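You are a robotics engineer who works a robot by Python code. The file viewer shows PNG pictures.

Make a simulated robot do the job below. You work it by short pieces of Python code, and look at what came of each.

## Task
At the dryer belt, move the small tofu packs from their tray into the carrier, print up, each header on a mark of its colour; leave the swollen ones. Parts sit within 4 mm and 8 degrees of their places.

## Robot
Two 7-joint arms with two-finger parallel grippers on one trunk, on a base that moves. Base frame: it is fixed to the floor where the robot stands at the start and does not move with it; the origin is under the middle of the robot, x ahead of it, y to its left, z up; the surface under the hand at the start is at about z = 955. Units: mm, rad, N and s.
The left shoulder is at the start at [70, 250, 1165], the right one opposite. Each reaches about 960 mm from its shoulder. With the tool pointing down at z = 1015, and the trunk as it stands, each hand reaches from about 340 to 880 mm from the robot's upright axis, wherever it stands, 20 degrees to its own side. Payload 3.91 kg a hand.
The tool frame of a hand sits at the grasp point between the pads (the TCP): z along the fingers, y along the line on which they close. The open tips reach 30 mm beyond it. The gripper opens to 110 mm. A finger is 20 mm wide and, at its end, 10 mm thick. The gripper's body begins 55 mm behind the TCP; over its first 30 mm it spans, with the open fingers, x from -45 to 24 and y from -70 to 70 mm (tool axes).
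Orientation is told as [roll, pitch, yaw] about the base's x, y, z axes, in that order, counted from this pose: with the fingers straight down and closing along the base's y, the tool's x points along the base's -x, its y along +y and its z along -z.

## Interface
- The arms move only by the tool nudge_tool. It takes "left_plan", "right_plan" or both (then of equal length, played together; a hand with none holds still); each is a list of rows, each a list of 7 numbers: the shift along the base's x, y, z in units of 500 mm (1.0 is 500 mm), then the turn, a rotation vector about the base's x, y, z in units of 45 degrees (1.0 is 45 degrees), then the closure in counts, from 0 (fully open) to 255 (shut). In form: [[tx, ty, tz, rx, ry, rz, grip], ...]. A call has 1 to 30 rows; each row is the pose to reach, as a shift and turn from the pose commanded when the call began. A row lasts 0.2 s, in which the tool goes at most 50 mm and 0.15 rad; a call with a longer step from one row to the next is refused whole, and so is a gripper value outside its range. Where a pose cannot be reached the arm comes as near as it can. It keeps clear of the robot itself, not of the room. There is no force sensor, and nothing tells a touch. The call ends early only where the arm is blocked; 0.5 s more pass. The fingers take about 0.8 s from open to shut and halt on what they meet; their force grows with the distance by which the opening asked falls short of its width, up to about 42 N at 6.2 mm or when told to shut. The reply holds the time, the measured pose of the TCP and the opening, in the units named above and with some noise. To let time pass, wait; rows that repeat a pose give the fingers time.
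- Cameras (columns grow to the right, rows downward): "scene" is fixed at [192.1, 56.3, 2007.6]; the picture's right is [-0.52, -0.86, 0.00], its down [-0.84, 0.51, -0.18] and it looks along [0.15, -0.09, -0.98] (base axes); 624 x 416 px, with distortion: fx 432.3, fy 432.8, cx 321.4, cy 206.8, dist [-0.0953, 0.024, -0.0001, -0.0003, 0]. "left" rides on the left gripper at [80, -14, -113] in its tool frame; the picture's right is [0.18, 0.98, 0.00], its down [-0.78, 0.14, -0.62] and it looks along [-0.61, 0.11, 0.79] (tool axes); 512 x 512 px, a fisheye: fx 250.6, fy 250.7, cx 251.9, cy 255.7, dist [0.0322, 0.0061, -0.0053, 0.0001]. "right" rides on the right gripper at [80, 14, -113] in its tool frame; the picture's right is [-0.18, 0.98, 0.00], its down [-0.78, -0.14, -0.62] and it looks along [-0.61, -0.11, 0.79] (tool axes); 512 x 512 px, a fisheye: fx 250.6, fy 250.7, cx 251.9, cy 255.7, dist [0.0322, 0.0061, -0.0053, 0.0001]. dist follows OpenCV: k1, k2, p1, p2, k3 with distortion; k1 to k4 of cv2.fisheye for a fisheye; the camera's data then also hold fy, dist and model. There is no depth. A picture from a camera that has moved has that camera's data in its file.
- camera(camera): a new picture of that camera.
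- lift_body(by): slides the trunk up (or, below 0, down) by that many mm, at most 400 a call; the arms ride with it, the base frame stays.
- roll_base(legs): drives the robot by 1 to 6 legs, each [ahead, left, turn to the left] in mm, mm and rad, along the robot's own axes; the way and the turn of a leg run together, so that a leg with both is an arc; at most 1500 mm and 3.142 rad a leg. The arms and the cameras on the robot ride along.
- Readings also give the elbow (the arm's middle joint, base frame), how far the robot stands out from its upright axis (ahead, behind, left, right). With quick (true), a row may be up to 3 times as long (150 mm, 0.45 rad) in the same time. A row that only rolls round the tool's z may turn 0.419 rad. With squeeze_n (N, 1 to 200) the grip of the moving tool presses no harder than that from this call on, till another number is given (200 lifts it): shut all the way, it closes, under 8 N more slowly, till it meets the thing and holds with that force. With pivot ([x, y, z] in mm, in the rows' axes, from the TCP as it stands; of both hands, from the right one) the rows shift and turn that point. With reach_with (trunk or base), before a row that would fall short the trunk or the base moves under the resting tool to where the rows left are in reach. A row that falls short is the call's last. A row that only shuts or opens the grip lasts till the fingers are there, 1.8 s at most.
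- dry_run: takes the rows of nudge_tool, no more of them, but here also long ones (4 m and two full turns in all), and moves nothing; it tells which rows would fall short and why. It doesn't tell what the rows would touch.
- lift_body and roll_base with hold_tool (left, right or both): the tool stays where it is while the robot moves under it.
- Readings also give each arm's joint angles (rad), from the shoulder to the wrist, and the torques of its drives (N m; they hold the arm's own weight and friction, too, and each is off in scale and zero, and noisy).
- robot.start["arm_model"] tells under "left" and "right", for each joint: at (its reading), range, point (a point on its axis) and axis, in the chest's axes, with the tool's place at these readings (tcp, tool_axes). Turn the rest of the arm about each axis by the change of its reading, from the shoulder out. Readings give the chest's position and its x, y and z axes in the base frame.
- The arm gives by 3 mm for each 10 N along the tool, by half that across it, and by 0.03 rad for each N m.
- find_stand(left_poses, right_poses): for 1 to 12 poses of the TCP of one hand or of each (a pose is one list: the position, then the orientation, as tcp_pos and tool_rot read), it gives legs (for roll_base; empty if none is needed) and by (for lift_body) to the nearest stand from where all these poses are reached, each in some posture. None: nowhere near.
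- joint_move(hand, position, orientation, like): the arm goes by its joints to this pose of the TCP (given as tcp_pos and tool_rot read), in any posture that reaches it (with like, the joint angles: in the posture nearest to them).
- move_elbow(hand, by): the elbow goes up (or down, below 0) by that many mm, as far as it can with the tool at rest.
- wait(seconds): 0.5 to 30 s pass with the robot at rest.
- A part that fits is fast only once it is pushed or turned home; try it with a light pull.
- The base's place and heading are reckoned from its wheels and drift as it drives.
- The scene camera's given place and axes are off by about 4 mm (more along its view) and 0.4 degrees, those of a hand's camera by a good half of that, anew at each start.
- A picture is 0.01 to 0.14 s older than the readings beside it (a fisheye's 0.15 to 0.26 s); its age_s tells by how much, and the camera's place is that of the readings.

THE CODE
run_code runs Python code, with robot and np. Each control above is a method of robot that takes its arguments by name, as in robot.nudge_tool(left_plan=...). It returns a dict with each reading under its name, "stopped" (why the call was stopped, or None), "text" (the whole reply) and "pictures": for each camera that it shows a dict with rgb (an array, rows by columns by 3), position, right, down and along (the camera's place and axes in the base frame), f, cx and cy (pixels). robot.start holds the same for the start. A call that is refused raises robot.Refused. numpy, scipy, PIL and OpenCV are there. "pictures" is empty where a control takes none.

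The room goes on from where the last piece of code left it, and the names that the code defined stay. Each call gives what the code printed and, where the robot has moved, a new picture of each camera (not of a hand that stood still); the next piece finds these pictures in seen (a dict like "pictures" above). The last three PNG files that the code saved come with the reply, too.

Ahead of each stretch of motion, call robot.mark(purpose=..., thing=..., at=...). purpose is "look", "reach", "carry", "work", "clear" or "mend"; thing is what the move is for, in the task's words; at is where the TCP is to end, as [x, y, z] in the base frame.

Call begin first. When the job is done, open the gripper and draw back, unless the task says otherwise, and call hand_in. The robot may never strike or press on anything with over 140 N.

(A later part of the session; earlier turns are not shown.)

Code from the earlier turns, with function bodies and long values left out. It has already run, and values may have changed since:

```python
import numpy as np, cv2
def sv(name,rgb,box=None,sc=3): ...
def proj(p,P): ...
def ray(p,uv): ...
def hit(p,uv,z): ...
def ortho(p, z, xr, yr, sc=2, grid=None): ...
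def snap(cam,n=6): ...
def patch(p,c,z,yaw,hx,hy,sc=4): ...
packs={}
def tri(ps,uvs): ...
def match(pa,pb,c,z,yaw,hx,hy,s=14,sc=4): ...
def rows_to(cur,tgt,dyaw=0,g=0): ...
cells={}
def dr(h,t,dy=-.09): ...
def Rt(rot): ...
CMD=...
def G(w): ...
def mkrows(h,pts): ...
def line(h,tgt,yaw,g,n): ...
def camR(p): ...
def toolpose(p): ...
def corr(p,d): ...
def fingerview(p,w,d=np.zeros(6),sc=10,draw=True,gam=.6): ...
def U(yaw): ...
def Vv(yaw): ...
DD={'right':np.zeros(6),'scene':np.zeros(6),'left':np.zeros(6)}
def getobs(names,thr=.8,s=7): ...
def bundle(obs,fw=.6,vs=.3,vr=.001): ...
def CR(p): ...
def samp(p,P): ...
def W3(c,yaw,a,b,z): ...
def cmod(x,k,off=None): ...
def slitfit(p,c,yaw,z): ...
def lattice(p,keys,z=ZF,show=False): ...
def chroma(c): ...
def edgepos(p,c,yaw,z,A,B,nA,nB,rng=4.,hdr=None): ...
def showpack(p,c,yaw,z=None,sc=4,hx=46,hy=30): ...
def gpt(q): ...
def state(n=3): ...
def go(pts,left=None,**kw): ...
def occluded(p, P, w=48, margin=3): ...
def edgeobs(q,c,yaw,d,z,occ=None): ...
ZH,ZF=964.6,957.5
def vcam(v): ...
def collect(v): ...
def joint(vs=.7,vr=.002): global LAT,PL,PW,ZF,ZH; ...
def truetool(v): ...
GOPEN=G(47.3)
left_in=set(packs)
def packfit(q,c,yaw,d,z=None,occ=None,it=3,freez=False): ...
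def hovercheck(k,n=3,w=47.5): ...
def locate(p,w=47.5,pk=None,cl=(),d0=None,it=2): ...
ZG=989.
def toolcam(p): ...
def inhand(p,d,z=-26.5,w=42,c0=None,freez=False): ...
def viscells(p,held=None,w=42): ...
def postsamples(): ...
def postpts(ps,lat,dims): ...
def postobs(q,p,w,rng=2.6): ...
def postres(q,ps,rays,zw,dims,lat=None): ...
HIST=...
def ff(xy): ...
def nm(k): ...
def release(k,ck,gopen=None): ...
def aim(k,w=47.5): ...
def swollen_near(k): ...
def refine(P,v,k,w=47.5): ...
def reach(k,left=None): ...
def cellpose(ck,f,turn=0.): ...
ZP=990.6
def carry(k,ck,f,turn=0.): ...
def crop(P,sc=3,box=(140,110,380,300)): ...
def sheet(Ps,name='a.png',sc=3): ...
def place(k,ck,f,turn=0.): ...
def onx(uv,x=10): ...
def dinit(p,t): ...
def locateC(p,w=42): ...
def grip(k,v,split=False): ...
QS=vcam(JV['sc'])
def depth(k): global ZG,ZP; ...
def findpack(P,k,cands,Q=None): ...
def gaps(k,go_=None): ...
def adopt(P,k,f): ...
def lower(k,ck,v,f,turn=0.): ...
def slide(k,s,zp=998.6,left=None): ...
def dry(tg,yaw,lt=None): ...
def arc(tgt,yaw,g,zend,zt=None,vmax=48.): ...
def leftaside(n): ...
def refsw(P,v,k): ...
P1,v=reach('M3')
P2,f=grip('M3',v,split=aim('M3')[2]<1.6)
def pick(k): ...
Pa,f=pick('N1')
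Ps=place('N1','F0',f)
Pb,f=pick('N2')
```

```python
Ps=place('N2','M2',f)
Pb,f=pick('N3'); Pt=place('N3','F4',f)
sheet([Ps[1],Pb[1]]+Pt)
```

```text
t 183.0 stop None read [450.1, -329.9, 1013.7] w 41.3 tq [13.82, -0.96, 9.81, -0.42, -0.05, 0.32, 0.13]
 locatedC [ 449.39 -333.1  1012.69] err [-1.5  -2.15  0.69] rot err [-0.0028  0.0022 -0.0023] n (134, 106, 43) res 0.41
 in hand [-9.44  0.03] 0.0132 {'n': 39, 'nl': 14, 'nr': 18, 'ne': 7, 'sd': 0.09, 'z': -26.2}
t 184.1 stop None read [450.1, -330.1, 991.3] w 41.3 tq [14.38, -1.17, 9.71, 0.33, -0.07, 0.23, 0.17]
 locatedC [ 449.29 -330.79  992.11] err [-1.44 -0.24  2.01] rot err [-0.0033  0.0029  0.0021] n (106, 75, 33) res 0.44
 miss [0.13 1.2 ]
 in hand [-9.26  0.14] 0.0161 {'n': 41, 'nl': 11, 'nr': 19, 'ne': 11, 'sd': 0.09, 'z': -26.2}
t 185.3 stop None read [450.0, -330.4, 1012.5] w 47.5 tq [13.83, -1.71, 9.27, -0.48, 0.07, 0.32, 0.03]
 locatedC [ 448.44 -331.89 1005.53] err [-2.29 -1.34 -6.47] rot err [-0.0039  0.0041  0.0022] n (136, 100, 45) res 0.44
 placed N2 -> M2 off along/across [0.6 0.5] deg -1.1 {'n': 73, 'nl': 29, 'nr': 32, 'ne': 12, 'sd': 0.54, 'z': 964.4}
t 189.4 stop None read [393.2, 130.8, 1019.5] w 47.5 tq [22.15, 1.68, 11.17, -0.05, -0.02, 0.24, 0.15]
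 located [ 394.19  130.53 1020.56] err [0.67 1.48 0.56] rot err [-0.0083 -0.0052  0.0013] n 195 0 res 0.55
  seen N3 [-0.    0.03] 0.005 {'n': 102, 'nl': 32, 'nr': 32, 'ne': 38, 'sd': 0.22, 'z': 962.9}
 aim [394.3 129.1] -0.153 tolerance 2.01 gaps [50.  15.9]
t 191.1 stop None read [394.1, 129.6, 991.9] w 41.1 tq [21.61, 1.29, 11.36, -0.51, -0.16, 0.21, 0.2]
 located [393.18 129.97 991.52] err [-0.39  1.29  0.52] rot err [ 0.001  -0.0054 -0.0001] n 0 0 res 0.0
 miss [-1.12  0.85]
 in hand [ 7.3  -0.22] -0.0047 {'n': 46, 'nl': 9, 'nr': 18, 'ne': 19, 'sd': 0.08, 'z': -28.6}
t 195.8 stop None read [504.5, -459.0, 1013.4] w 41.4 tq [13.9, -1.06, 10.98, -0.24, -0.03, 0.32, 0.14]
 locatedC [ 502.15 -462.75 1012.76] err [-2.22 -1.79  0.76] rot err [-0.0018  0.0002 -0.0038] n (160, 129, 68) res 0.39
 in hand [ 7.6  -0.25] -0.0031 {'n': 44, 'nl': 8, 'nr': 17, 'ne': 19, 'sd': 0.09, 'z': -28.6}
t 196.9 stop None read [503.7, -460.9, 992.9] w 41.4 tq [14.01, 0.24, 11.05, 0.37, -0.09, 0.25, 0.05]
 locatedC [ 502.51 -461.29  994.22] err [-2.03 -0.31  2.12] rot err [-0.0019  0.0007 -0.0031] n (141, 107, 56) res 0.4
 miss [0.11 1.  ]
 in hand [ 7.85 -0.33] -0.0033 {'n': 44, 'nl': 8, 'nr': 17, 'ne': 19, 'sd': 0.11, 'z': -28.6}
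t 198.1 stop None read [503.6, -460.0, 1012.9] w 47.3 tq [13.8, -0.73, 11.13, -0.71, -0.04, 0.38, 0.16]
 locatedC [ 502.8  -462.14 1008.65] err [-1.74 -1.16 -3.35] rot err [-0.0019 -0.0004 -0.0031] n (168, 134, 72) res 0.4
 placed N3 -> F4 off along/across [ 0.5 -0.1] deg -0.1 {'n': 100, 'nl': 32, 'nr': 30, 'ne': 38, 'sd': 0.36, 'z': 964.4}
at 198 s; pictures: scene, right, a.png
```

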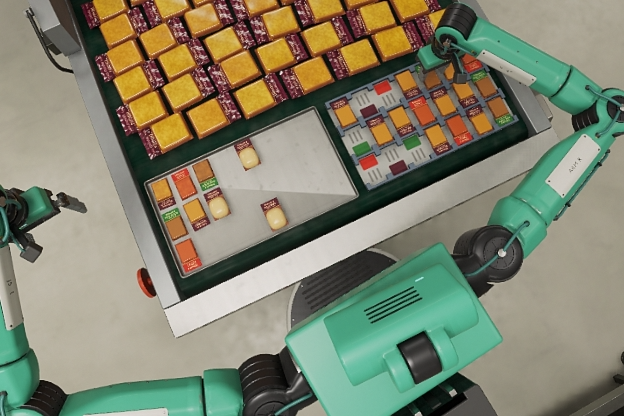

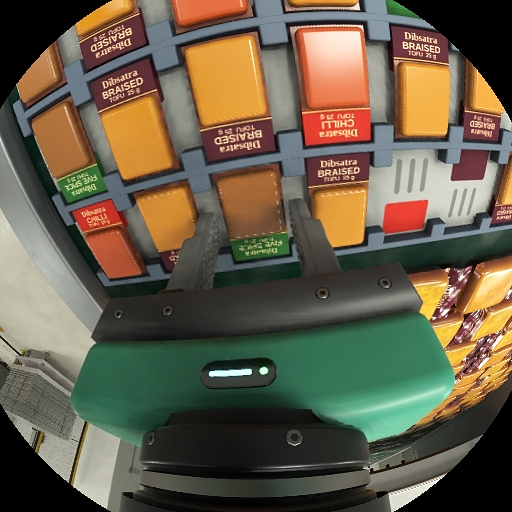

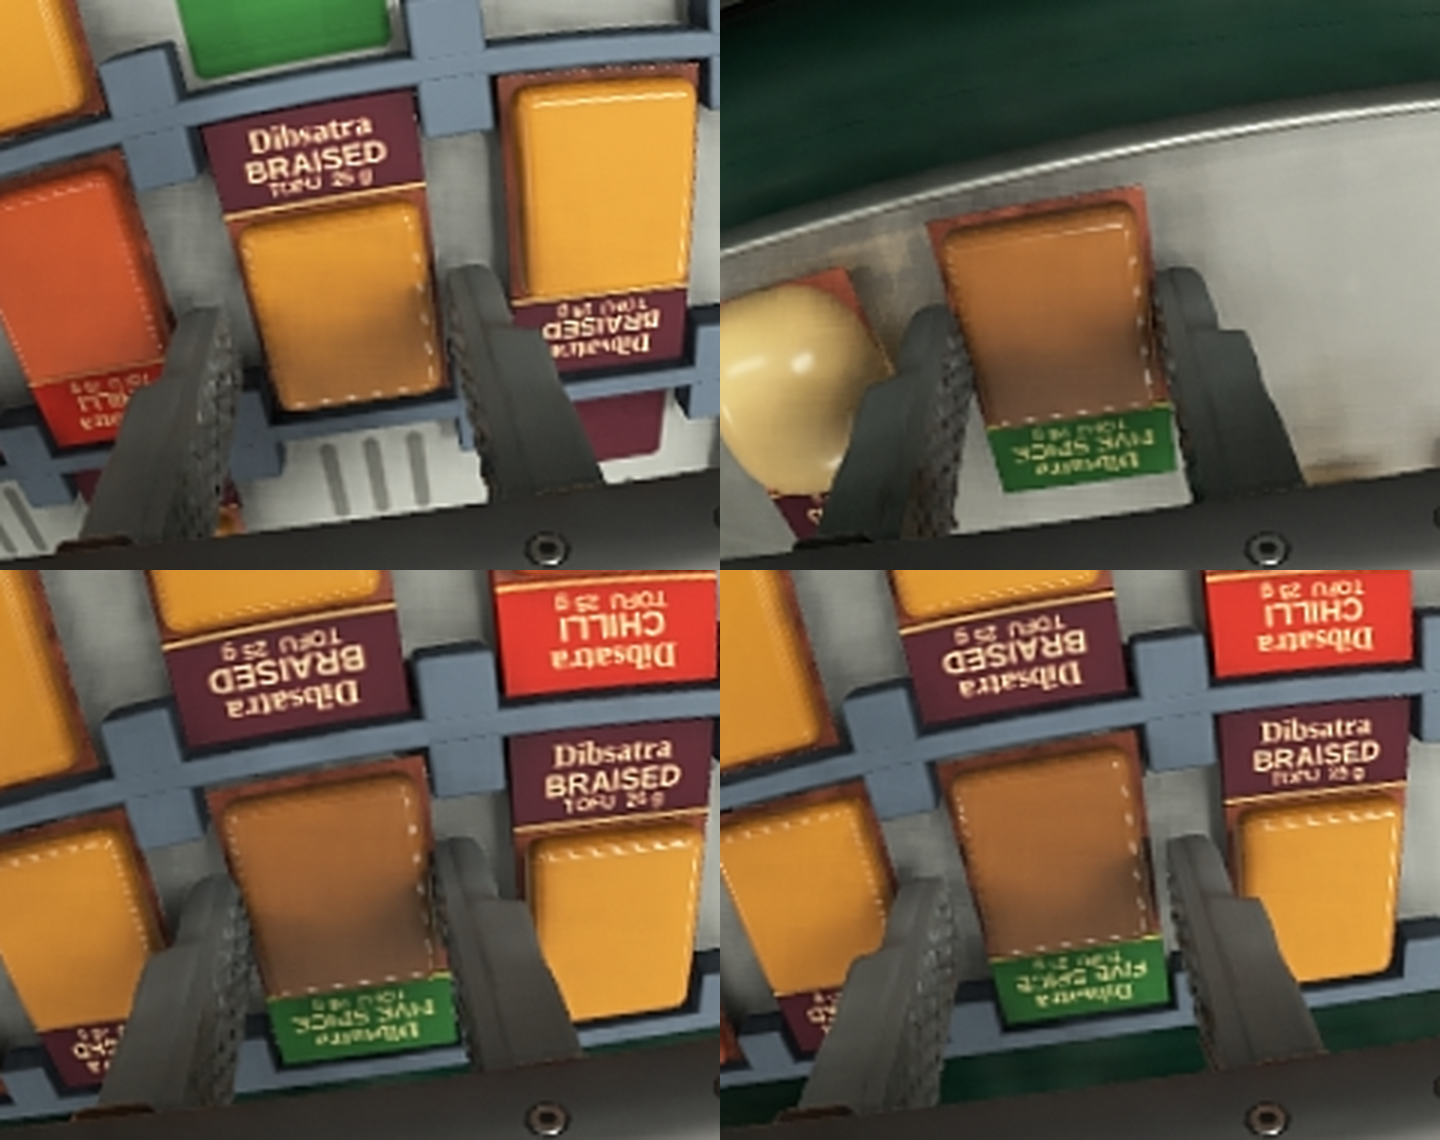

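```python
def lower(k,ck,v,f,turn=0.):
    tg,y=cellpose(ck,f,turn); c=CMD['right']
    e=(v['t']-c['p'])[:2]+np.array([0,1.1])
    if turn==0: e=.65*e+.35*ff(tg)
    g=tg-e; y-=.5*((v['e'][2]-c['yaw']+np.pi)%(2*np.pi)-np.pi)
    r=go([[*g,z,y,255] for z in (1006,997,ZP+1.5,ZP)])
    P=snap('right',3); v=locateC(P)
    if turn==0: HIST.append((tg,(v['t']-CMD['right']['p'])[:2]))
    print(' miss',np.round(v['t'][:2]-tg,2)); f2=inhand(P,packs[k]['d'],f[2]['z'],c0=f[0])
    assert v['t'][2]<ZP+5.5 and r['right_tcp_pos'][2]<ZP+4 and np.abs(f2[0]-f[0]).max()<1.5,'not down'
    return P,v
Pa,f=pick('F2'); Ps=place('F2','M0',f)
Pb,f=pick('M1'); Pt=place('M1','N1',f)
sheet([Pa[1],Ps[1],Pb[1],Pt[1]])
for ck in ['N0','F2']:
    for sg in(1,-1):
        tg=cells[ck]['c']-9*U(-.1); c=CMD['right']
        pts=[[420,265,1030,-.1,GOPEN]]+[[*(np.array([420,265])+(tg-[420,265])*a),1038,-.1+sg*np.pi*a,GOPEN] for a in (.25,.5,.75,1)]+[[*tg,990,-.1+sg*np.pi,GOPEN]]
        print(ck,sg,robot.dry_run(right_plan=mkrows('right',pts))['text'][:250])
q=packs['F0']
for dx,dv in[(0,24.75),(0,28.75),(5,28.75),(5,32)]:
    g=gpt(q)-Vv(q['yaw'])*dv-U(q['yaw'])*dx; print(np.round(g),dry([*g,999],q['yaw'])[:110],'|',dry([*g,1032],q['yaw'])[:110])
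```

```text
t 202.8 stop None read [584.2, 168.6, 1014.2] w 47.3 tq [26.76, 2.01, 10.42, -0.37, -0.08, 0.21, 0.06]
 located [ 585.96  167.16 1012.45] err [ 1.6  -0.13  0.45] rot err [-0.0023 -0.0033  0.0052] n 365 0 res 0.67
  seen F2 [ 0.25 -0.04] 0.001 {'n': 83, 'nl': 32, 'nr': 32, 'ne': 19, 'sd': 0.08, 'z': 962.9}
 aim [584.8 166.9] -0.105 tolerance 1.62 gaps [13.2 50. ]
t 205.0 stop None read [583.5, 169.1, 989.9] w 41.2 tq [26.87, 1.06, 10.41, -0.48, 0.0, 0.18, 0.14]
 located [585.7  166.53 988.66] err [ 1.74 -0.92 -0.34] rot err [0.0015 0.001  0.0024] n 241 0 res 0.62
 miss [ 0.87 -0.33]
 in hand [-8.63 -0.27] 0.0001 {'n': 51, 'nl': 14, 'nr': 18, 'ne': 19, 'sd': 0.08, 'z': -26.1}
t 208.9 stop None read [462.5, -207.0, 1013.4] w 41.2 tq [18.69, -1.47, 9.98, -0.86, -0.03, 0.32, 0.16]
 locatedC [ 461.99 -209.05 1012.79] err [-0.59 -1.46  0.79] rot err [-0.0006  0.0035  0.003 ] n (76, 62, 27) res 0.4
 in hand [-8.82 -0.14] 0.006 {'n': 35, 'nl': 14, 'nr': 18, 'ne': 3, 'sd': 0.13, 'z': -26.1}
t 210.0 stop None read [462.2, -206.4, 991.3] w 41.2 tq [19.89, -0.05, 10.11, -0.33, -0.09, 0.39, 0.03]
 locatedC [ 461.09 -207.29  991.76] err [-0.93  0.5   1.66] rot err [-0.0009  0.0018  0.005 ] n (56, 38, 18) res 0.41
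 miss [-0.05  0.97]
 in hand [-8.63 -0.21] 0.0031 {'n': 51, 'nl': 14, 'nr': 18, 'ne': 19, 'sd': 0.1, 'z': -26.1}
t 211.3 stop None read [461.4, -207.0, 1012.9] w 47.3 tq [18.32, -1.89, 10.08, -0.92, -0.04, 0.29, 0.09]
 locatedC [ 461.05 -208.77 1012.36] err [-0.97 -0.98  0.36] rot err [-0.0004  0.003  -0.0039] n (81, 59, 28) res 0.32
 placed F2 -> M0 off along/across [0.3 0.6] deg 0.8 {'n': 83, 'nl': 32, 'nr': 32, 'ne': 19, 'sd': 0.21, 'z': 964.4}
t 215.2 stop None read [507.7, 234.9, 1020.3] w 47.3 tq [24.05, 1.54, 10.94, -0.55, -0.03, 0.32, 0.01]
 located [ 508.91  234.63 1018.98] err [ 2.44  0.62 -1.02] rot err [-0.0051  0.0023  0.0003] n 308 0 res 0.4
  seen M1 [ 0.02 -0.11] -0.003 {'n': 83, 'nl': 32, 'nr': 32, 'ne': 19, 'sd': 0.14, 'z': 962.9}
 aim [507.7 233.6] -0.051 tolerance 1.77 gaps [13.5 14.7]
t 217.1 stop None read [505.6, 234.2, 991.2] w 41.4 tq [24.41, 0.71, 10.65, -0.29, -0.06, 0.22, 0.07]
 located [507.96 232.09 985.24] err [ 2.   -1.73 -5.76] rot err [ 0.0444 -0.0035  0.0017] n 121 0 res 0.47
 miss [ 0.22 -1.49]
 in hand [-8.83  0.13] 0.0131 {'n': 47, 'nl': 14, 'nr': 14, 'ne': 19, 'sd': 0.14, 'z': -25.4}
t 221.7 stop None read [372.7, -260.1, 1011.6] w 41.3 tq [13.46, -1.07, 7.95, -0.05, -0.13, 0.2, 0.1]
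 locatedC [ 372.5  -262.38 1012.3 ] err [-1.11 -1.07  0.3 ] rot err [-0.0002 -0.0001 -0.0008] n (31, 26, 10) res 0.69
 in hand [-8.74  0.39] 0.0172 {'n': 40, 'nl': 14, 'nr': 18, 'ne': 8, 'sd': 0.29, 'z': -25.4}
t 222.9 stop None read [373.1, -260.2, 992.0] w 41.3 tq [13.19, 0.19, 8.43, 0.03, -0.16, 0.12, 0.14]
 locatedC [ 372.07 -260.84  992.77] err [-1.35  0.72  0.67] rot err [-0.004   0.0001 -0.0006] n (26, 23, 6) res 0.62
 miss [-0.13  0.85]
 in hand [-8.5   0.39] 0.0235 {'n': 42, 'nl': 12, 'nr': 16, 'ne': 14, 'sd': 0.23, 'z': -25.4}
t 224.1 stop None read [372.5, -259.5, 1012.8] w 47.5 tq [12.77, -0.29, 7.99, -0.52, -0.15, 0.34, 0.06]
 locatedC [ 372.7  -261.64 1009.23] err [-0.72 -0.08 -2.77] rot err [-0.0021 -0.0007 -0.0008] n (28, 25, 9) res 0.67
 placed M1 -> N1 off along/across [0.5 0.5] deg 0.7 {'n': 70, 'nl': 28, 'nr': 29, 'ne': 13, 'sd': 0.29, 'z': 964.4}
N0 1 right hand would fall short: row 4, 5, 6 (row 4: joint 7 at its end (1 is at the shoulder); short by 83.0 mm and 0.559 rad; another posture of the arm reaches the last pose; with reach_with the robot looks for a place from which the rows are in reach
N0 -1 every row is in reach
F2 1 right hand would fall short: row 3, 4, 5, 6 (row 3: joint 7 at its end (1 is at the shoulder); short by 7.0 mm and 0.035 rad; another posture of the arm reaches the last pose; with reach_with the robot looks for a place from which the rows are in rea
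F2 -1 every row is in reach
[594. 256.] every row is in reach | every row is in reach
[594. 252.] every row is in reach | every row is in reach
[589. 253.] every row is in reach | every row is in reach
[589. 250.] every row is in reach | every row is in reach
at 224 s; pictures: scene, right, a.png
```

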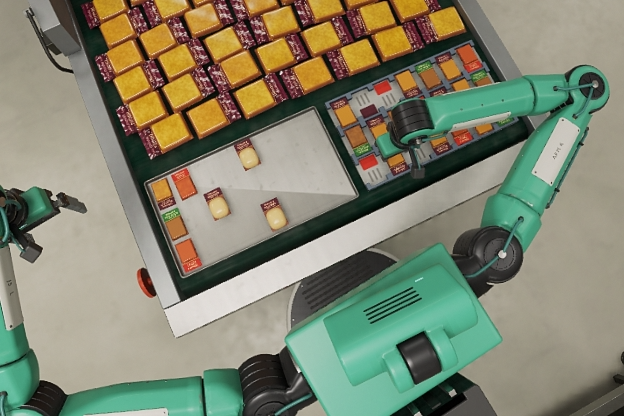

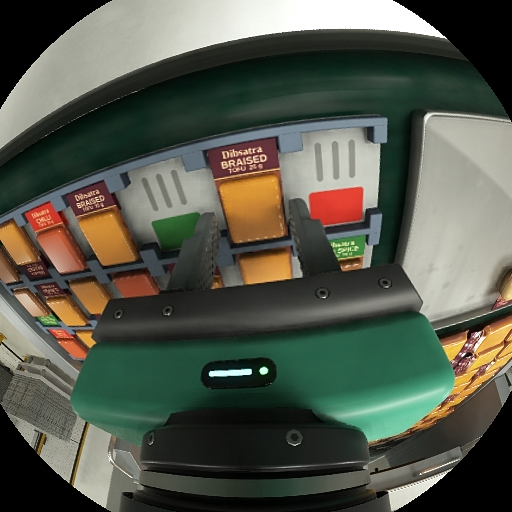

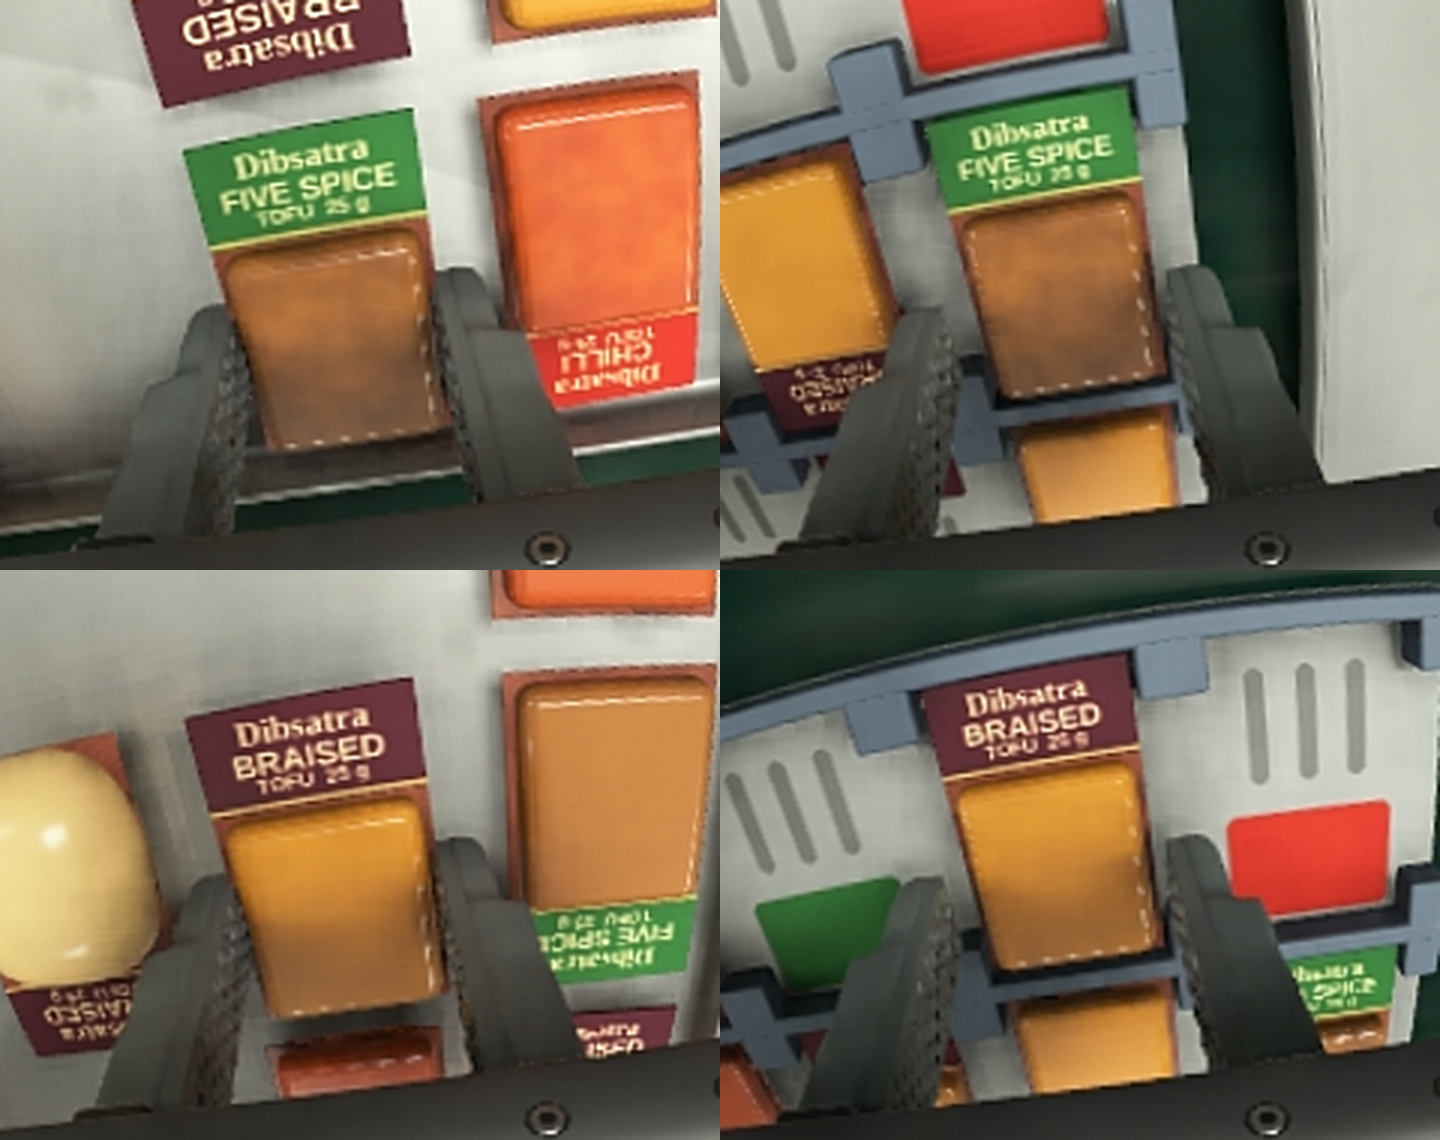

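```python
sc_=snap('scene',4); QS2=corr(sc_,DD['scene'])
for k in ['F0','M0','N0','F1']:
    q=packs[k]; a=packfit(QS,q['c'],q['yaw'],q['d']); b=packfit(QS2,q['c'],q['yaw'],q['d']); print(k,'moved since start',np.round(b[0]-a[0],1),round(b[1]-a[1],3))
Pa,f=pick('F1'); Ps=place('F1','F2',f)
sheet(Pa+Ps)
```

```text
F0 moved since start [-0.3 -0.1] 0.007
M0 moved since start [0.1 0.1] -0.0
N0 moved since start [-0.  -0.1] -0.003
F1 moved since start [-0.2 -0.1] 0.002
t 228.3 stop None read [571.1, 226.5, 1012.7] w 47.5 tq [25.81, 0.52, 10.14, -0.21, 0.0, 0.17, 0.05]
 located [ 573.04  225.65 1010.39] err [ 1.76 -0.74 -1.61] rot err [-0.0011  0.0051  0.0038] n 290 0 res 0.7
  seen F1 [-0.01  0.07] 0.007 {'n': 102, 'nl': 32, 'nr': 32, 'ne': 38, 'sd': 0.16, 'z': 962.9}
 aim [572.8 225.3] -0.067 tolerance 2.01 gaps [14.2 50. ]
t 229.8 stop None read [571.6, 227.5, 989.6] w 41.4 tq [26.29, 1.27, 9.77, 0.15, -0.17, 0.19, 0.12]
 located [572.62 224.79 991.92] err [ 1.47 -1.73  2.92] rot err [-0.0127 -0.0146  0.0075] n 131 0 res 0.58
 miss [-0.13 -0.54]
 in hand [ 9.13 -0.64] -0.0107 {'n': 48, 'nl': 12, 'nr': 17, 'ne': 19, 'sd': 0.12, 'z': -27.8}
t 234.4 stop None read [514.6, -335.1, 1012.0] w 41.4 tq [17.33, -1.3, 10.72, 0.22, -0.09, 0.31, 0.18]
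 locatedC [ 514.4  -339.24 1012.97] err [-0.64 -1.69  0.97] rot err [ 0.0029 -0.001   0.0019] n (158, 128, 56) res 0.36
 in hand [ 9.18 -0.48] -0.0078 {'n': 47, 'nl': 11, 'nr': 17, 'ne': 19, 'sd': 0.13, 'z': -27.8}
t 235.5 stop None read [513.8, -335.6, 992.4] w 41.4 tq [16.76, -0.48, 10.19, 0.19, -0.11, 0.18, 0.17]
 locatedC [ 513.05 -338.65  991.12] err [-1.34 -0.93  1.02] rot err [0.0016 0.0023 0.0001] n (134, 90, 40) res 0.41
 miss [-0.35 -0.22]
 in hand [10.22 -0.53] -0.0094 {'n': 46, 'nl': 10, 'nr': 17, 'ne': 19, 'sd': 0.27, 'z': -27.8}
t 236.8 stop None read [514.6, -335.4, 1012.4] w 47.2 tq [18.38, -0.19, 11.16, -0.03, -0.05, 0.31, -0.01]
 locatedC [ 513.58 -338.08 1011.41] err [-0.81 -0.36 -0.59] rot err [ 0.0019  0.0015 -0.0004] n (166, 131, 60) res 0.44
 placed F1 -> F2 off along/across [0.1 0.5] deg -0.2 {'n': 102, 'nl': 32, 'nr': 32, 'ne': 38, 'sd': 0.28, 'z': 964.4}
at 237 s; pictures: scene, right, a.png
```

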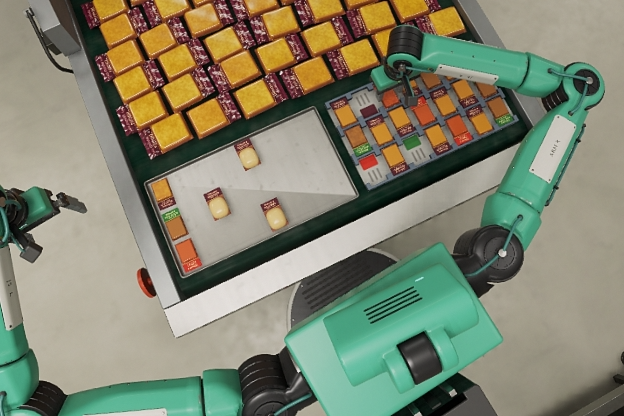

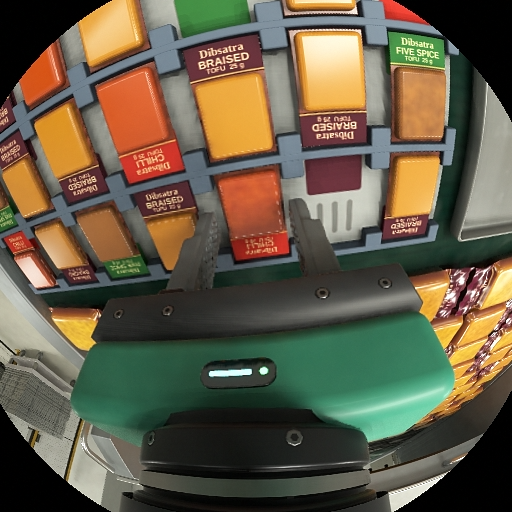

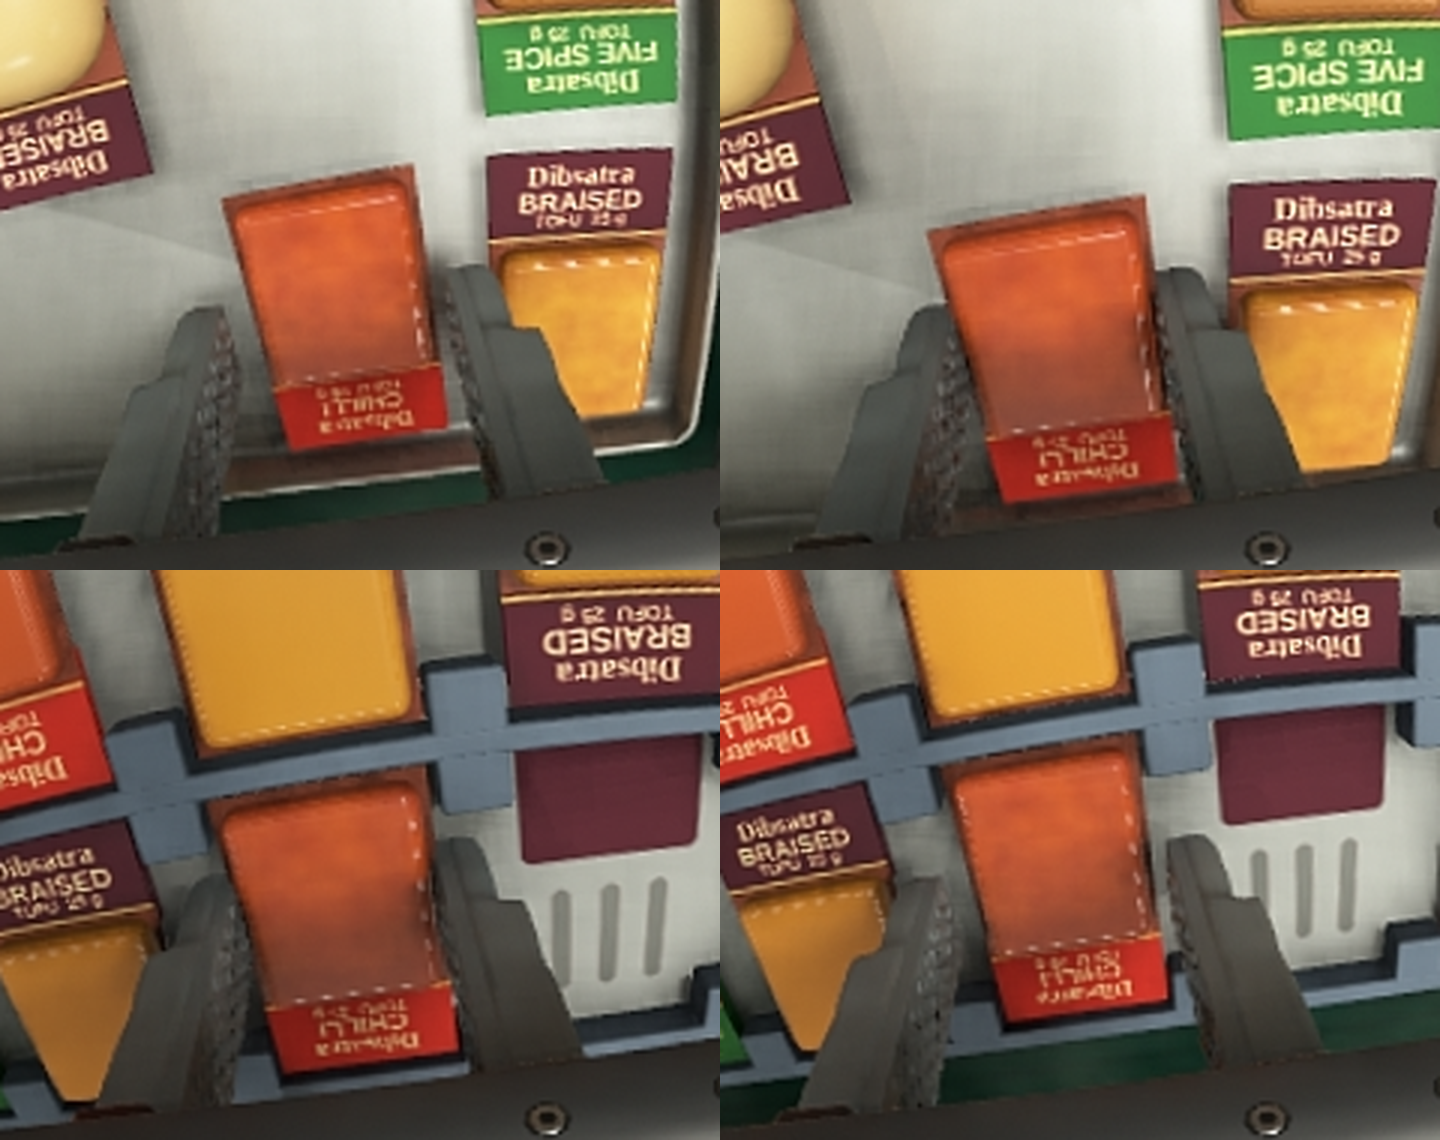

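```python
def grip(k,v,split=False):
    depth(k); tg,y,tol,gp=aim(k); c=CMD['right']
    e=.6*(v['t']-c['p'])[:2]+.4*ff(tg); g=tg-e; y-=.4*(v['e'][2]-c['yaw'])
    r=go([[*g,z,y,c['g']] for z in [1003,996,ZG+2,ZG]]+[[*g,ZG,y,255]],squeeze_n=10)
    left_in.discard(k)
    P=snap('right',3); f=inhand(P,packs[k]['d'],ZH-(ZG+.3))
    assert 39.5<r['right_gripper_width']<43.5 and r['right_tcp_pos'][2]<ZG+4 and f[2]['n']>20,'check the grip'
    f[0][1]=-.1+.4*(f[0][1]+.1)
    return P,f
def slide(k,s,zp=999.4,off=4):
    q=packs[k]; y=q['yaw']; sg=np.sign(s); V=Vv(y); p=gpt(q)+V*sg*(28.75-off); p=p-ff(p)
    robot.mark(purpose='reach',thing=nm(k),at=[*map(float,p),zp])
    r=go(arc(p,y,GOPEN,1009)[:-1]+[[*p,1003,y,GOPEN],[*p,zp,y,GOPEN]])
    assert r['stopped'] is None and np.abs(np.array(r['right_tcp_pos'][:2])-p).max()<5
    P0=snap('right',1)
    e=p+V*s
    robot.mark(purpose='work',thing=nm(k)+', slid off the tray wall',at=[*map(float,e),zp])
    r=go([[*(p+V*s*a),zp,y,GOPEN] for a in ((.25,.75,1.) if abs(s)<20 else (.15,.5,.85,1.))]+[[*e,1004,y,GOPEN]])
    tg=gpt(q)+V*s; depth(k)
    robot.mark(purpose='reach',thing=nm(k),at=[*map(float,tg),ZG])
    h=tg-ff(tg)
    go([[*(e+.25*(h-e)),1010,y,GOPEN],[*(e+.8*(h-e)),1012,y,GOPEN],[*h,1011,y,GOPEN],[*h,1009,y,GOPEN]])
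    P=snap('right',3); c_old=q['c'].copy()
    f=findpack(P,k,[(c_old+V*s*a,y) for a in (1,.87,1.1,.7,.35,0)]); print(' slid',np.round(f[0]-c_old,1),round(f[1]-y,3),f[2])
    return P0,P,f
P0,P1,f=slide('F0',-32,off=1)
assert f[2]['n']>45
v=adopt(P1,'F0',f); P2,f=grip('F0',v)
sheet([P0,P1,P2])
```

```text
t 240.7 stop None read [593.4, 257.1, 1003.3] w 47.7 tq [21.88, 1.28, 6.56, 0.0, 0.02, 0.76, 0.02]
t 242.7 stop None read [589.6, 224.1, 1005.4] w 47.3 tq [26.34, 1.38, 9.5, -0.18, -0.05, 0.23, 0.11]
t 243.8 stop None read [592.4, 252.3, 1010.0] w 47.3 tq [25.91, 0.56, 8.49, -0.53, -0.16, 0.16, 0.08]
 slid [ -5.8 -31.4] -0.011 {'n': 83, 'nl': 32, 'nr': 32, 'ne': 19, 'sd': 0.22, 'z': 962.9}
 located [ 591.82  251.16 1012.15] err [-0.24  0.6   3.15] rot err [-0.0045  0.0031  0.0127] n 83 0 res 0.36
 aim (array([591.68459118, 249.42572366]), -0.13373314320192925, np.float64(2.0068058010915806), array([38.824804, 50.      ]))
t 246.2 stop None read [590.7, 251.5, 988.7] w 41.1 tq [25.35, 1.28, 8.63, -0.28, -0.01, 0.24, 0.08]
 in hand [-8.34 -0.17] 0.0022 {'n': 49, 'nl': 13, 'nr': 17, 'ne': 19, 'sd': 0.08, 'z': -26.4}
at 246 s; pictures: scene, right, a.png
```

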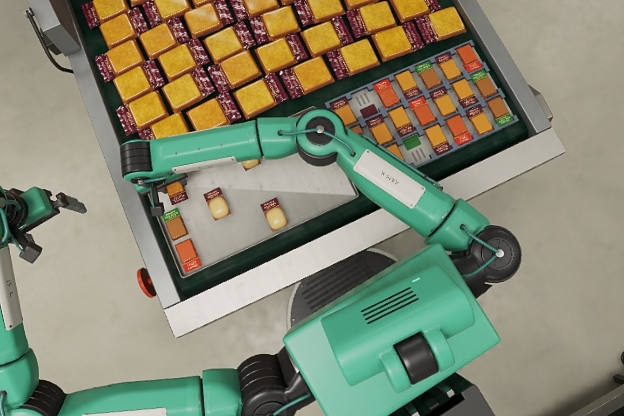

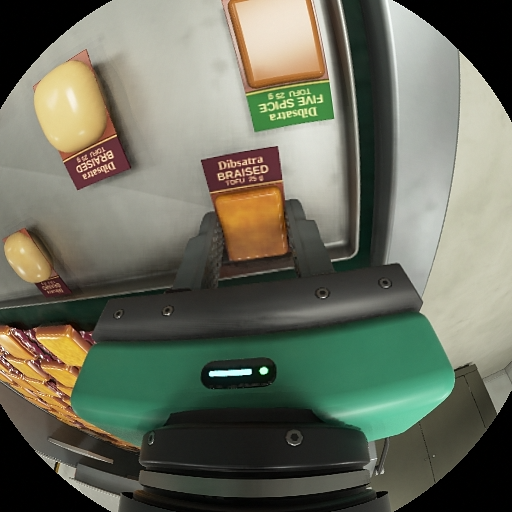

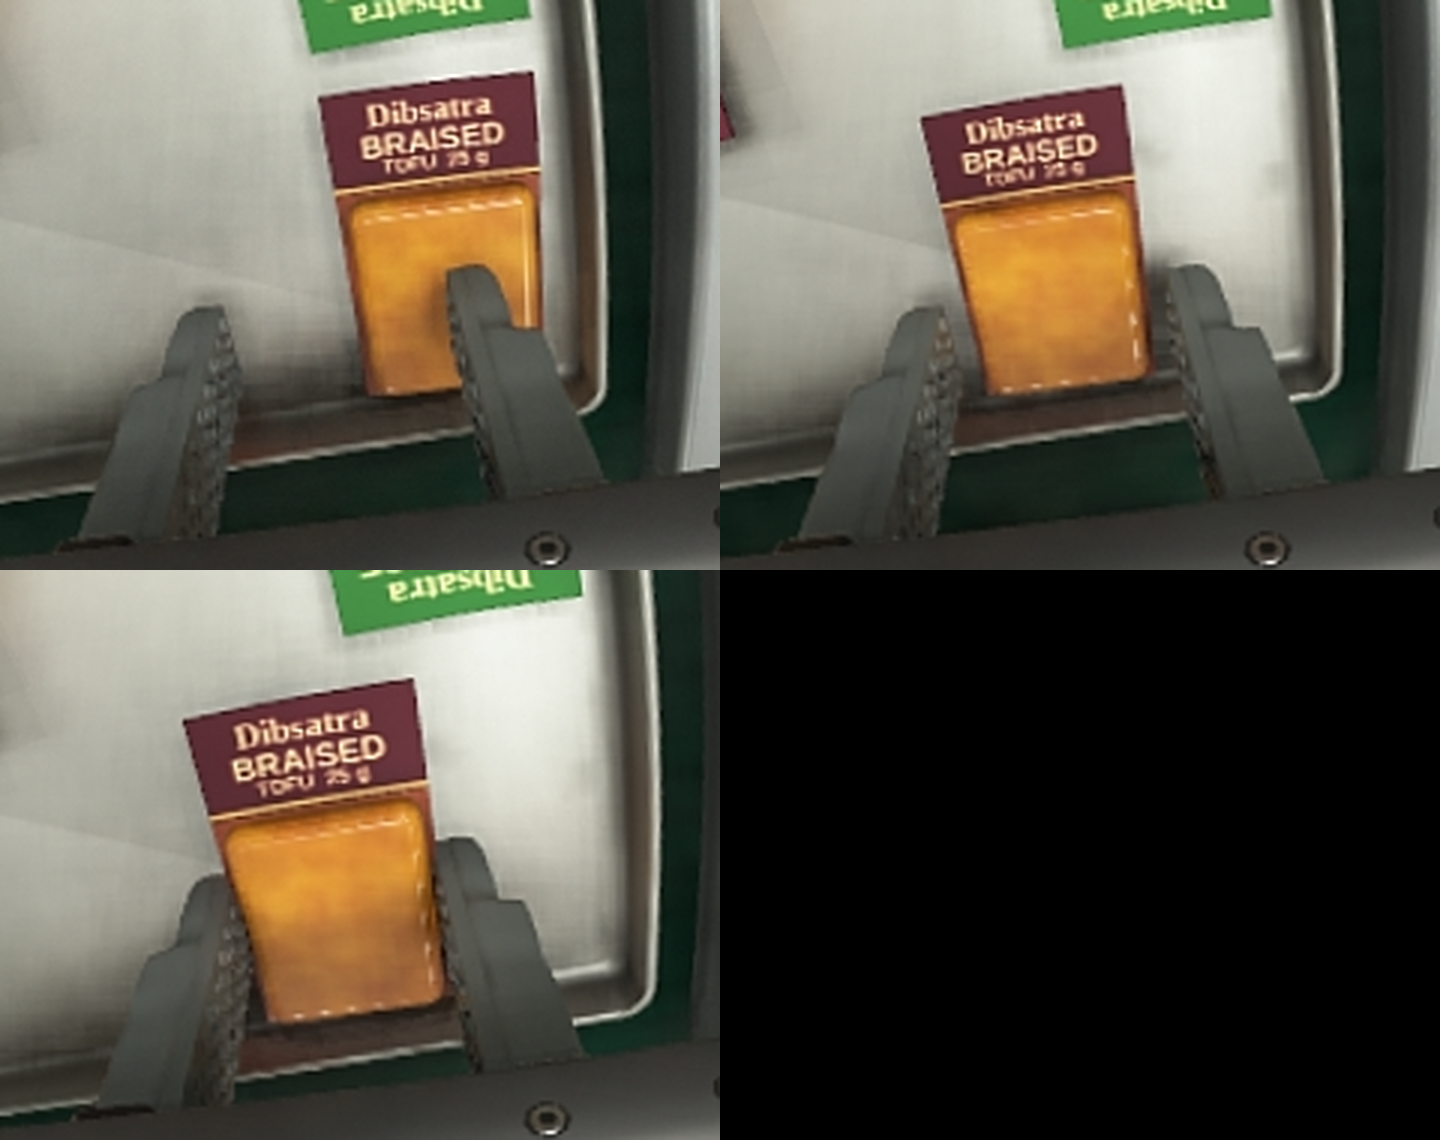

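```python
Ps=place('F0','F1',f)
P0,P1,f=slide('M0',-17,off=3)
assert f[2]['n']>45
v=adopt(P1,'M0',f); P2,f=grip('M0',v)
sheet([Ps[1],P0,P1,P2])
```

```text
t 250.6 stop None read [537.6, -277.7, 1012.2] w 41.1 tq [19.39, -1.0, 11.58, 0.06, -0.04, 0.28, 0.08]
 locatedC [ 538.36 -279.73 1012.02] err [-0.33 -1.84  0.02] rot err [-0.0021  0.0039 -0.0019] n (109, 88, 39) res 0.39
 in hand [-7.78 -0.04] 0.0095 {'n': 39, 'nl': 13, 'nr': 18, 'ne': 8, 'sd': 0.15, 'z': -26.4}
t 251.6 stop None read [537.3, -276.3, 991.2] w 41.1 tq [19.85, 0.13, 11.23, 0.63, -0.14, 0.29, 0.08]
 locatedC [ 537.13 -279.12  991.17] err [-0.78 -1.24  1.07] rot err [-0.0024  0.0018 -0.0037] n (92, 64, 26) res 0.38
 miss [-0.03 -0.5 ]
 in hand [-8.04  0.02] 0.0113 {'n': 41, 'nl': 13, 'nr': 14, 'ne': 14, 'sd': 0.11, 'z': -26.4}
t 253.0 stop None read [539.7, -275.8, 1013.0] w 47.3 tq [19.29, -0.72, 11.01, -0.41, -0.15, 0.27, 0.09]
 locatedC [ 538.17 -278.39 1012.28] err [ 0.25 -0.52  0.28] rot err [-0.0021  0.0026 -0.0037] n (119, 90, 41) res 0.4
 placed F0 -> F1 off along/across [ 0.6 -0.5] deg 0.4 {'n': 73, 'nl': 31, 'nr': 29, 'ne': 13, 'sd': 0.17, 'z': 964.4}
t 256.6 stop None read [492.2, 270.2, 1001.5] w 47.7 tq [21.08, 1.03, 8.67, 0.29, 0.04, 0.33, 0.07]
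t 258.6 stop None read [490.6, 252.3, 1004.9] w 47.4 tq [23.24, 1.57, 11.03, -0.38, 0.02, 0.21, 0.14]
t 259.8 stop None read [491.6, 278.5, 1009.3] w 47.4 tq [23.23, 2.64, 10.35, -0.69, -0.08, 0.23, 0.08]
 slid [ -3.2 -16.1] -0.007 {'n': 102, 'nl': 32, 'nr': 32, 'ne': 38, 'sd': 0.11, 'z': 962.9}
 located [ 492.14  277.11 1009.92] err [-0.14  0.42  0.92] rot err [-0.0023  0.0052 -0.0025] n 102 0 res 0.4
 aim (array([492.30715879, 276.39180784]), -0.09558054092831275, np.float64(2.0068058010915806), array([23.28943382, 50.        ]))
t 262.0 stop None read [491.4, 278.5, 989.1] w 41.3 tq [23.14, 1.13, 10.44, -0.82, -0.06, 0.34, 0.08]
 in hand [ 9.4  -0.43] -0.0071 {'n': 45, 'nl': 9, 'nr': 17, 'ne': 19, 'sd': 0.1, 'z': -26.4}
at 262 s; pictures: scene, right, a.png
```

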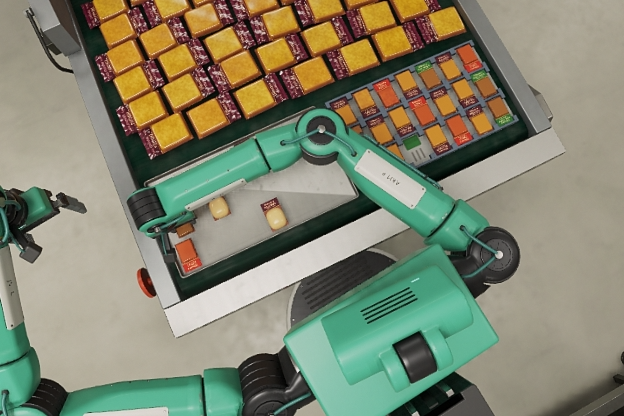

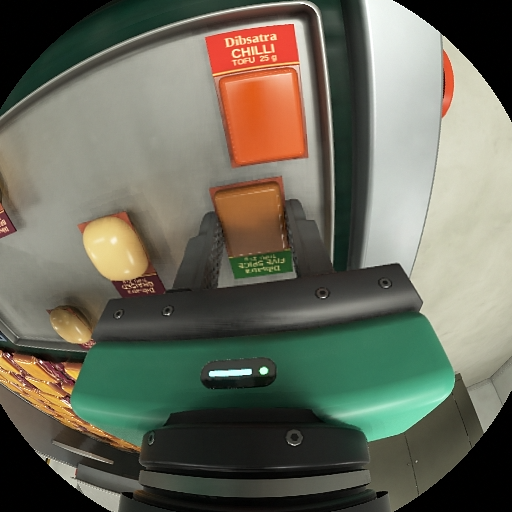

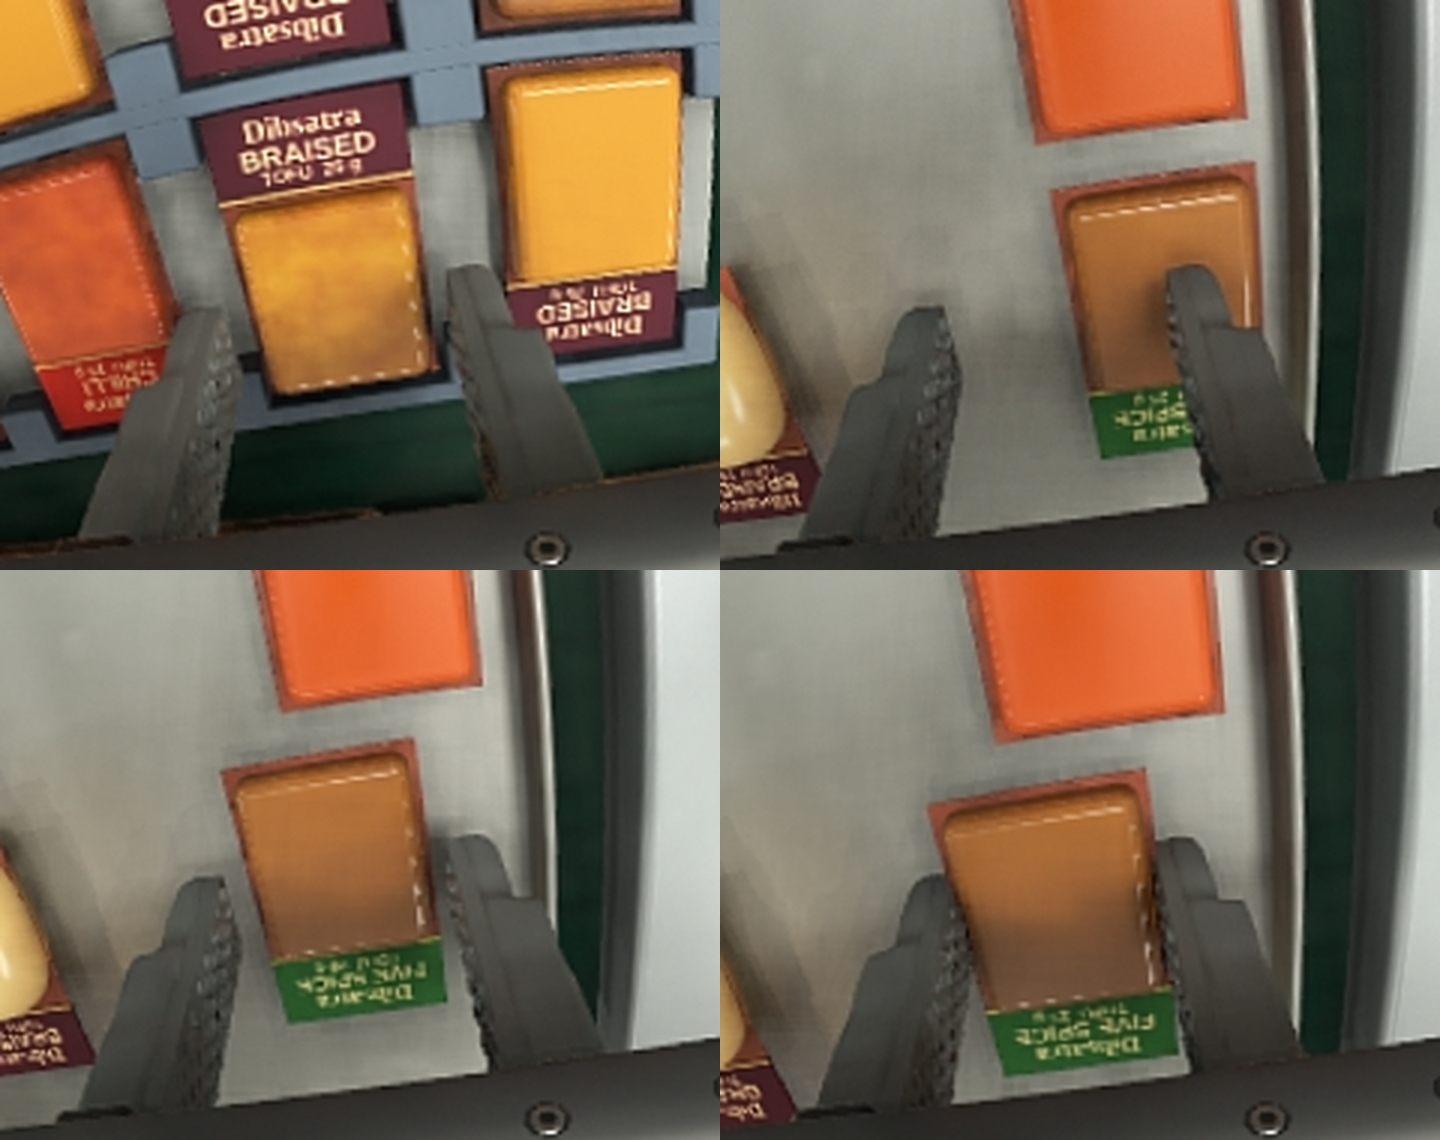

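```python
Ps=place('M0','N2',f)
P0,P1,f=slide('N0',-20,off=3)
assert f[2]['n']>45
v=adopt(P1,'N0',f); P2,f=grip('N0',v)
sheet([Ps[1],P0,P1,P2])
FL=(f[0],.5*f[1],f[2]); tg,y=cellpose('N0',FL,-np.pi); print(tg,y)
def turnpath(tg,y,n=17):
    c=CMD['right']; p0=c['p']; pts=[[p0[0],p0[1],p0[2]+24,c['yaw'],255]]
    w=np.minimum(np.minimum(np.array([.2,.6]+[1]*40)[:n],np.array([.22,.65]+[1]*40)[:n][::-1]),1); s=np.cumsum(w)/w.sum()
    zs=np.full(n,1038.); zs[0]=1034; zs[-1]=1030
    for si,z in zip(s,zs): pts.append([*(p0[:2]+(tg-p0[:2])*si),z,c['yaw']+(y-c['yaw'])*si,255])
    return pts+[[*tg,1015,y,255],[*tg,1012,y,255]]
TP=turnpath(tg-ff(tg),y,n=24); print(len(TP),np.abs(np.diff([p[3] for p in TP])).max())
print(robot.dry_run(right_plan=mkrows('right',TP+[[*tg,990,y,255]]))['text'])
```

```text
t 266.7 stop None read [348.6, -319.2, 1013.4] w 41.3 tq [9.5, 0.21, 8.82, -1.01, -0.09, 0.34, 0.18]
 locatedC [ 348.15 -322.51 1012.64] err [-1.1  -1.43  0.64] rot err [-0.0007  0.0002 -0.0026] n (50, 44, 19) res 0.5
 in hand [ 9.49 -0.2 ] 0.0002 {'n': 37, 'nl': 8, 'nr': 10, 'ne': 19, 'sd': 0.09, 'z': -26.4}
t 267.8 stop None read [349.0, -319.0, 992.4] w 41.3 tq [9.86, 0.0, 8.13, 0.11, -0.09, 0.19, 0.14]
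 locatedC [ 348.35 -321.36  993.03] err [-0.6  -0.34  2.93] rot err [-0.0024  0.0003 -0.0012] n (34, 30, 13) res 0.4
 miss [ 0.66 -0.03]
 in hand [ 9.66 -0.4 ] -0.0083 {'n': 45, 'nl': 9, 'nr': 17, 'ne': 19, 'sd': 0.13, 'z': -26.4}
t 269.0 stop None read [348.5, -318.7, 1012.7] w 47.3 tq [9.3, 0.1, 8.35, -1.07, -0.19, 0.2, 0.13]
 locatedC [ 347.22 -321.48 1008.16] err [-1.73 -0.46 -3.84] rot err [-0.0007  0.0023 -0.0005] n (56, 47, 21) res 0.45
 placed M0 -> N2 off along/across [ 0.3 -0.8] deg 0.0 {'n': 98, 'nl': 32, 'nr': 29, 'ne': 37, 'sd': 0.25, 'z': 964.4}
t 272.9 stop None read [426.1, 275.5, 1002.5] w 47.5 tq [19.12, 0.63, 8.29, 0.31, 0.1, 0.7, 0.05]
t 275.0 stop None read [423.1, 254.1, 1004.8] w 47.6 tq [21.28, 1.27, 10.84, -0.29, -0.16, 0.15, 0.09]
t 276.1 stop None read [426.8, 280.1, 1009.5] w 47.6 tq [21.39, 0.99, 10.65, -0.26, -0.12, 0.12, 0.04]
 slid [ -4.9 -19. ] 0.004 {'n': 83, 'nl': 32, 'nr': 32, 'ne': 19, 'sd': 0.14, 'z': 962.9}
 located [ 425.71  280.11 1011.6 ] err [-0.17  1.16  2.6 ] rot err [-0.0038 -0.001   0.006 ] n 83 0 res 0.89
 aim (array([424.95849135, 279.1884634 ]), -0.10207905146647067, np.float64(2.0068058010915806), array([26.44970299, 50.        ]))
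t 278.3 stop None read [424.6, 280.6, 989.5] w 41.2 tq [21.57, 0.42, 10.65, 0.2, 0.0, 0.29, -0.02]
 in hand [-8.9  -0.14] 0.003 {'n': 51, 'nl': 14, 'nr': 18, 'ne': 19, 'sd': 0.17, 'z': -26.4}
[ 360.96970528 -198.14554388] -3.2463946788098608
27 0.14498938234618652
every row is in reach
at 278 s; pictures: scene, right, a.png
```

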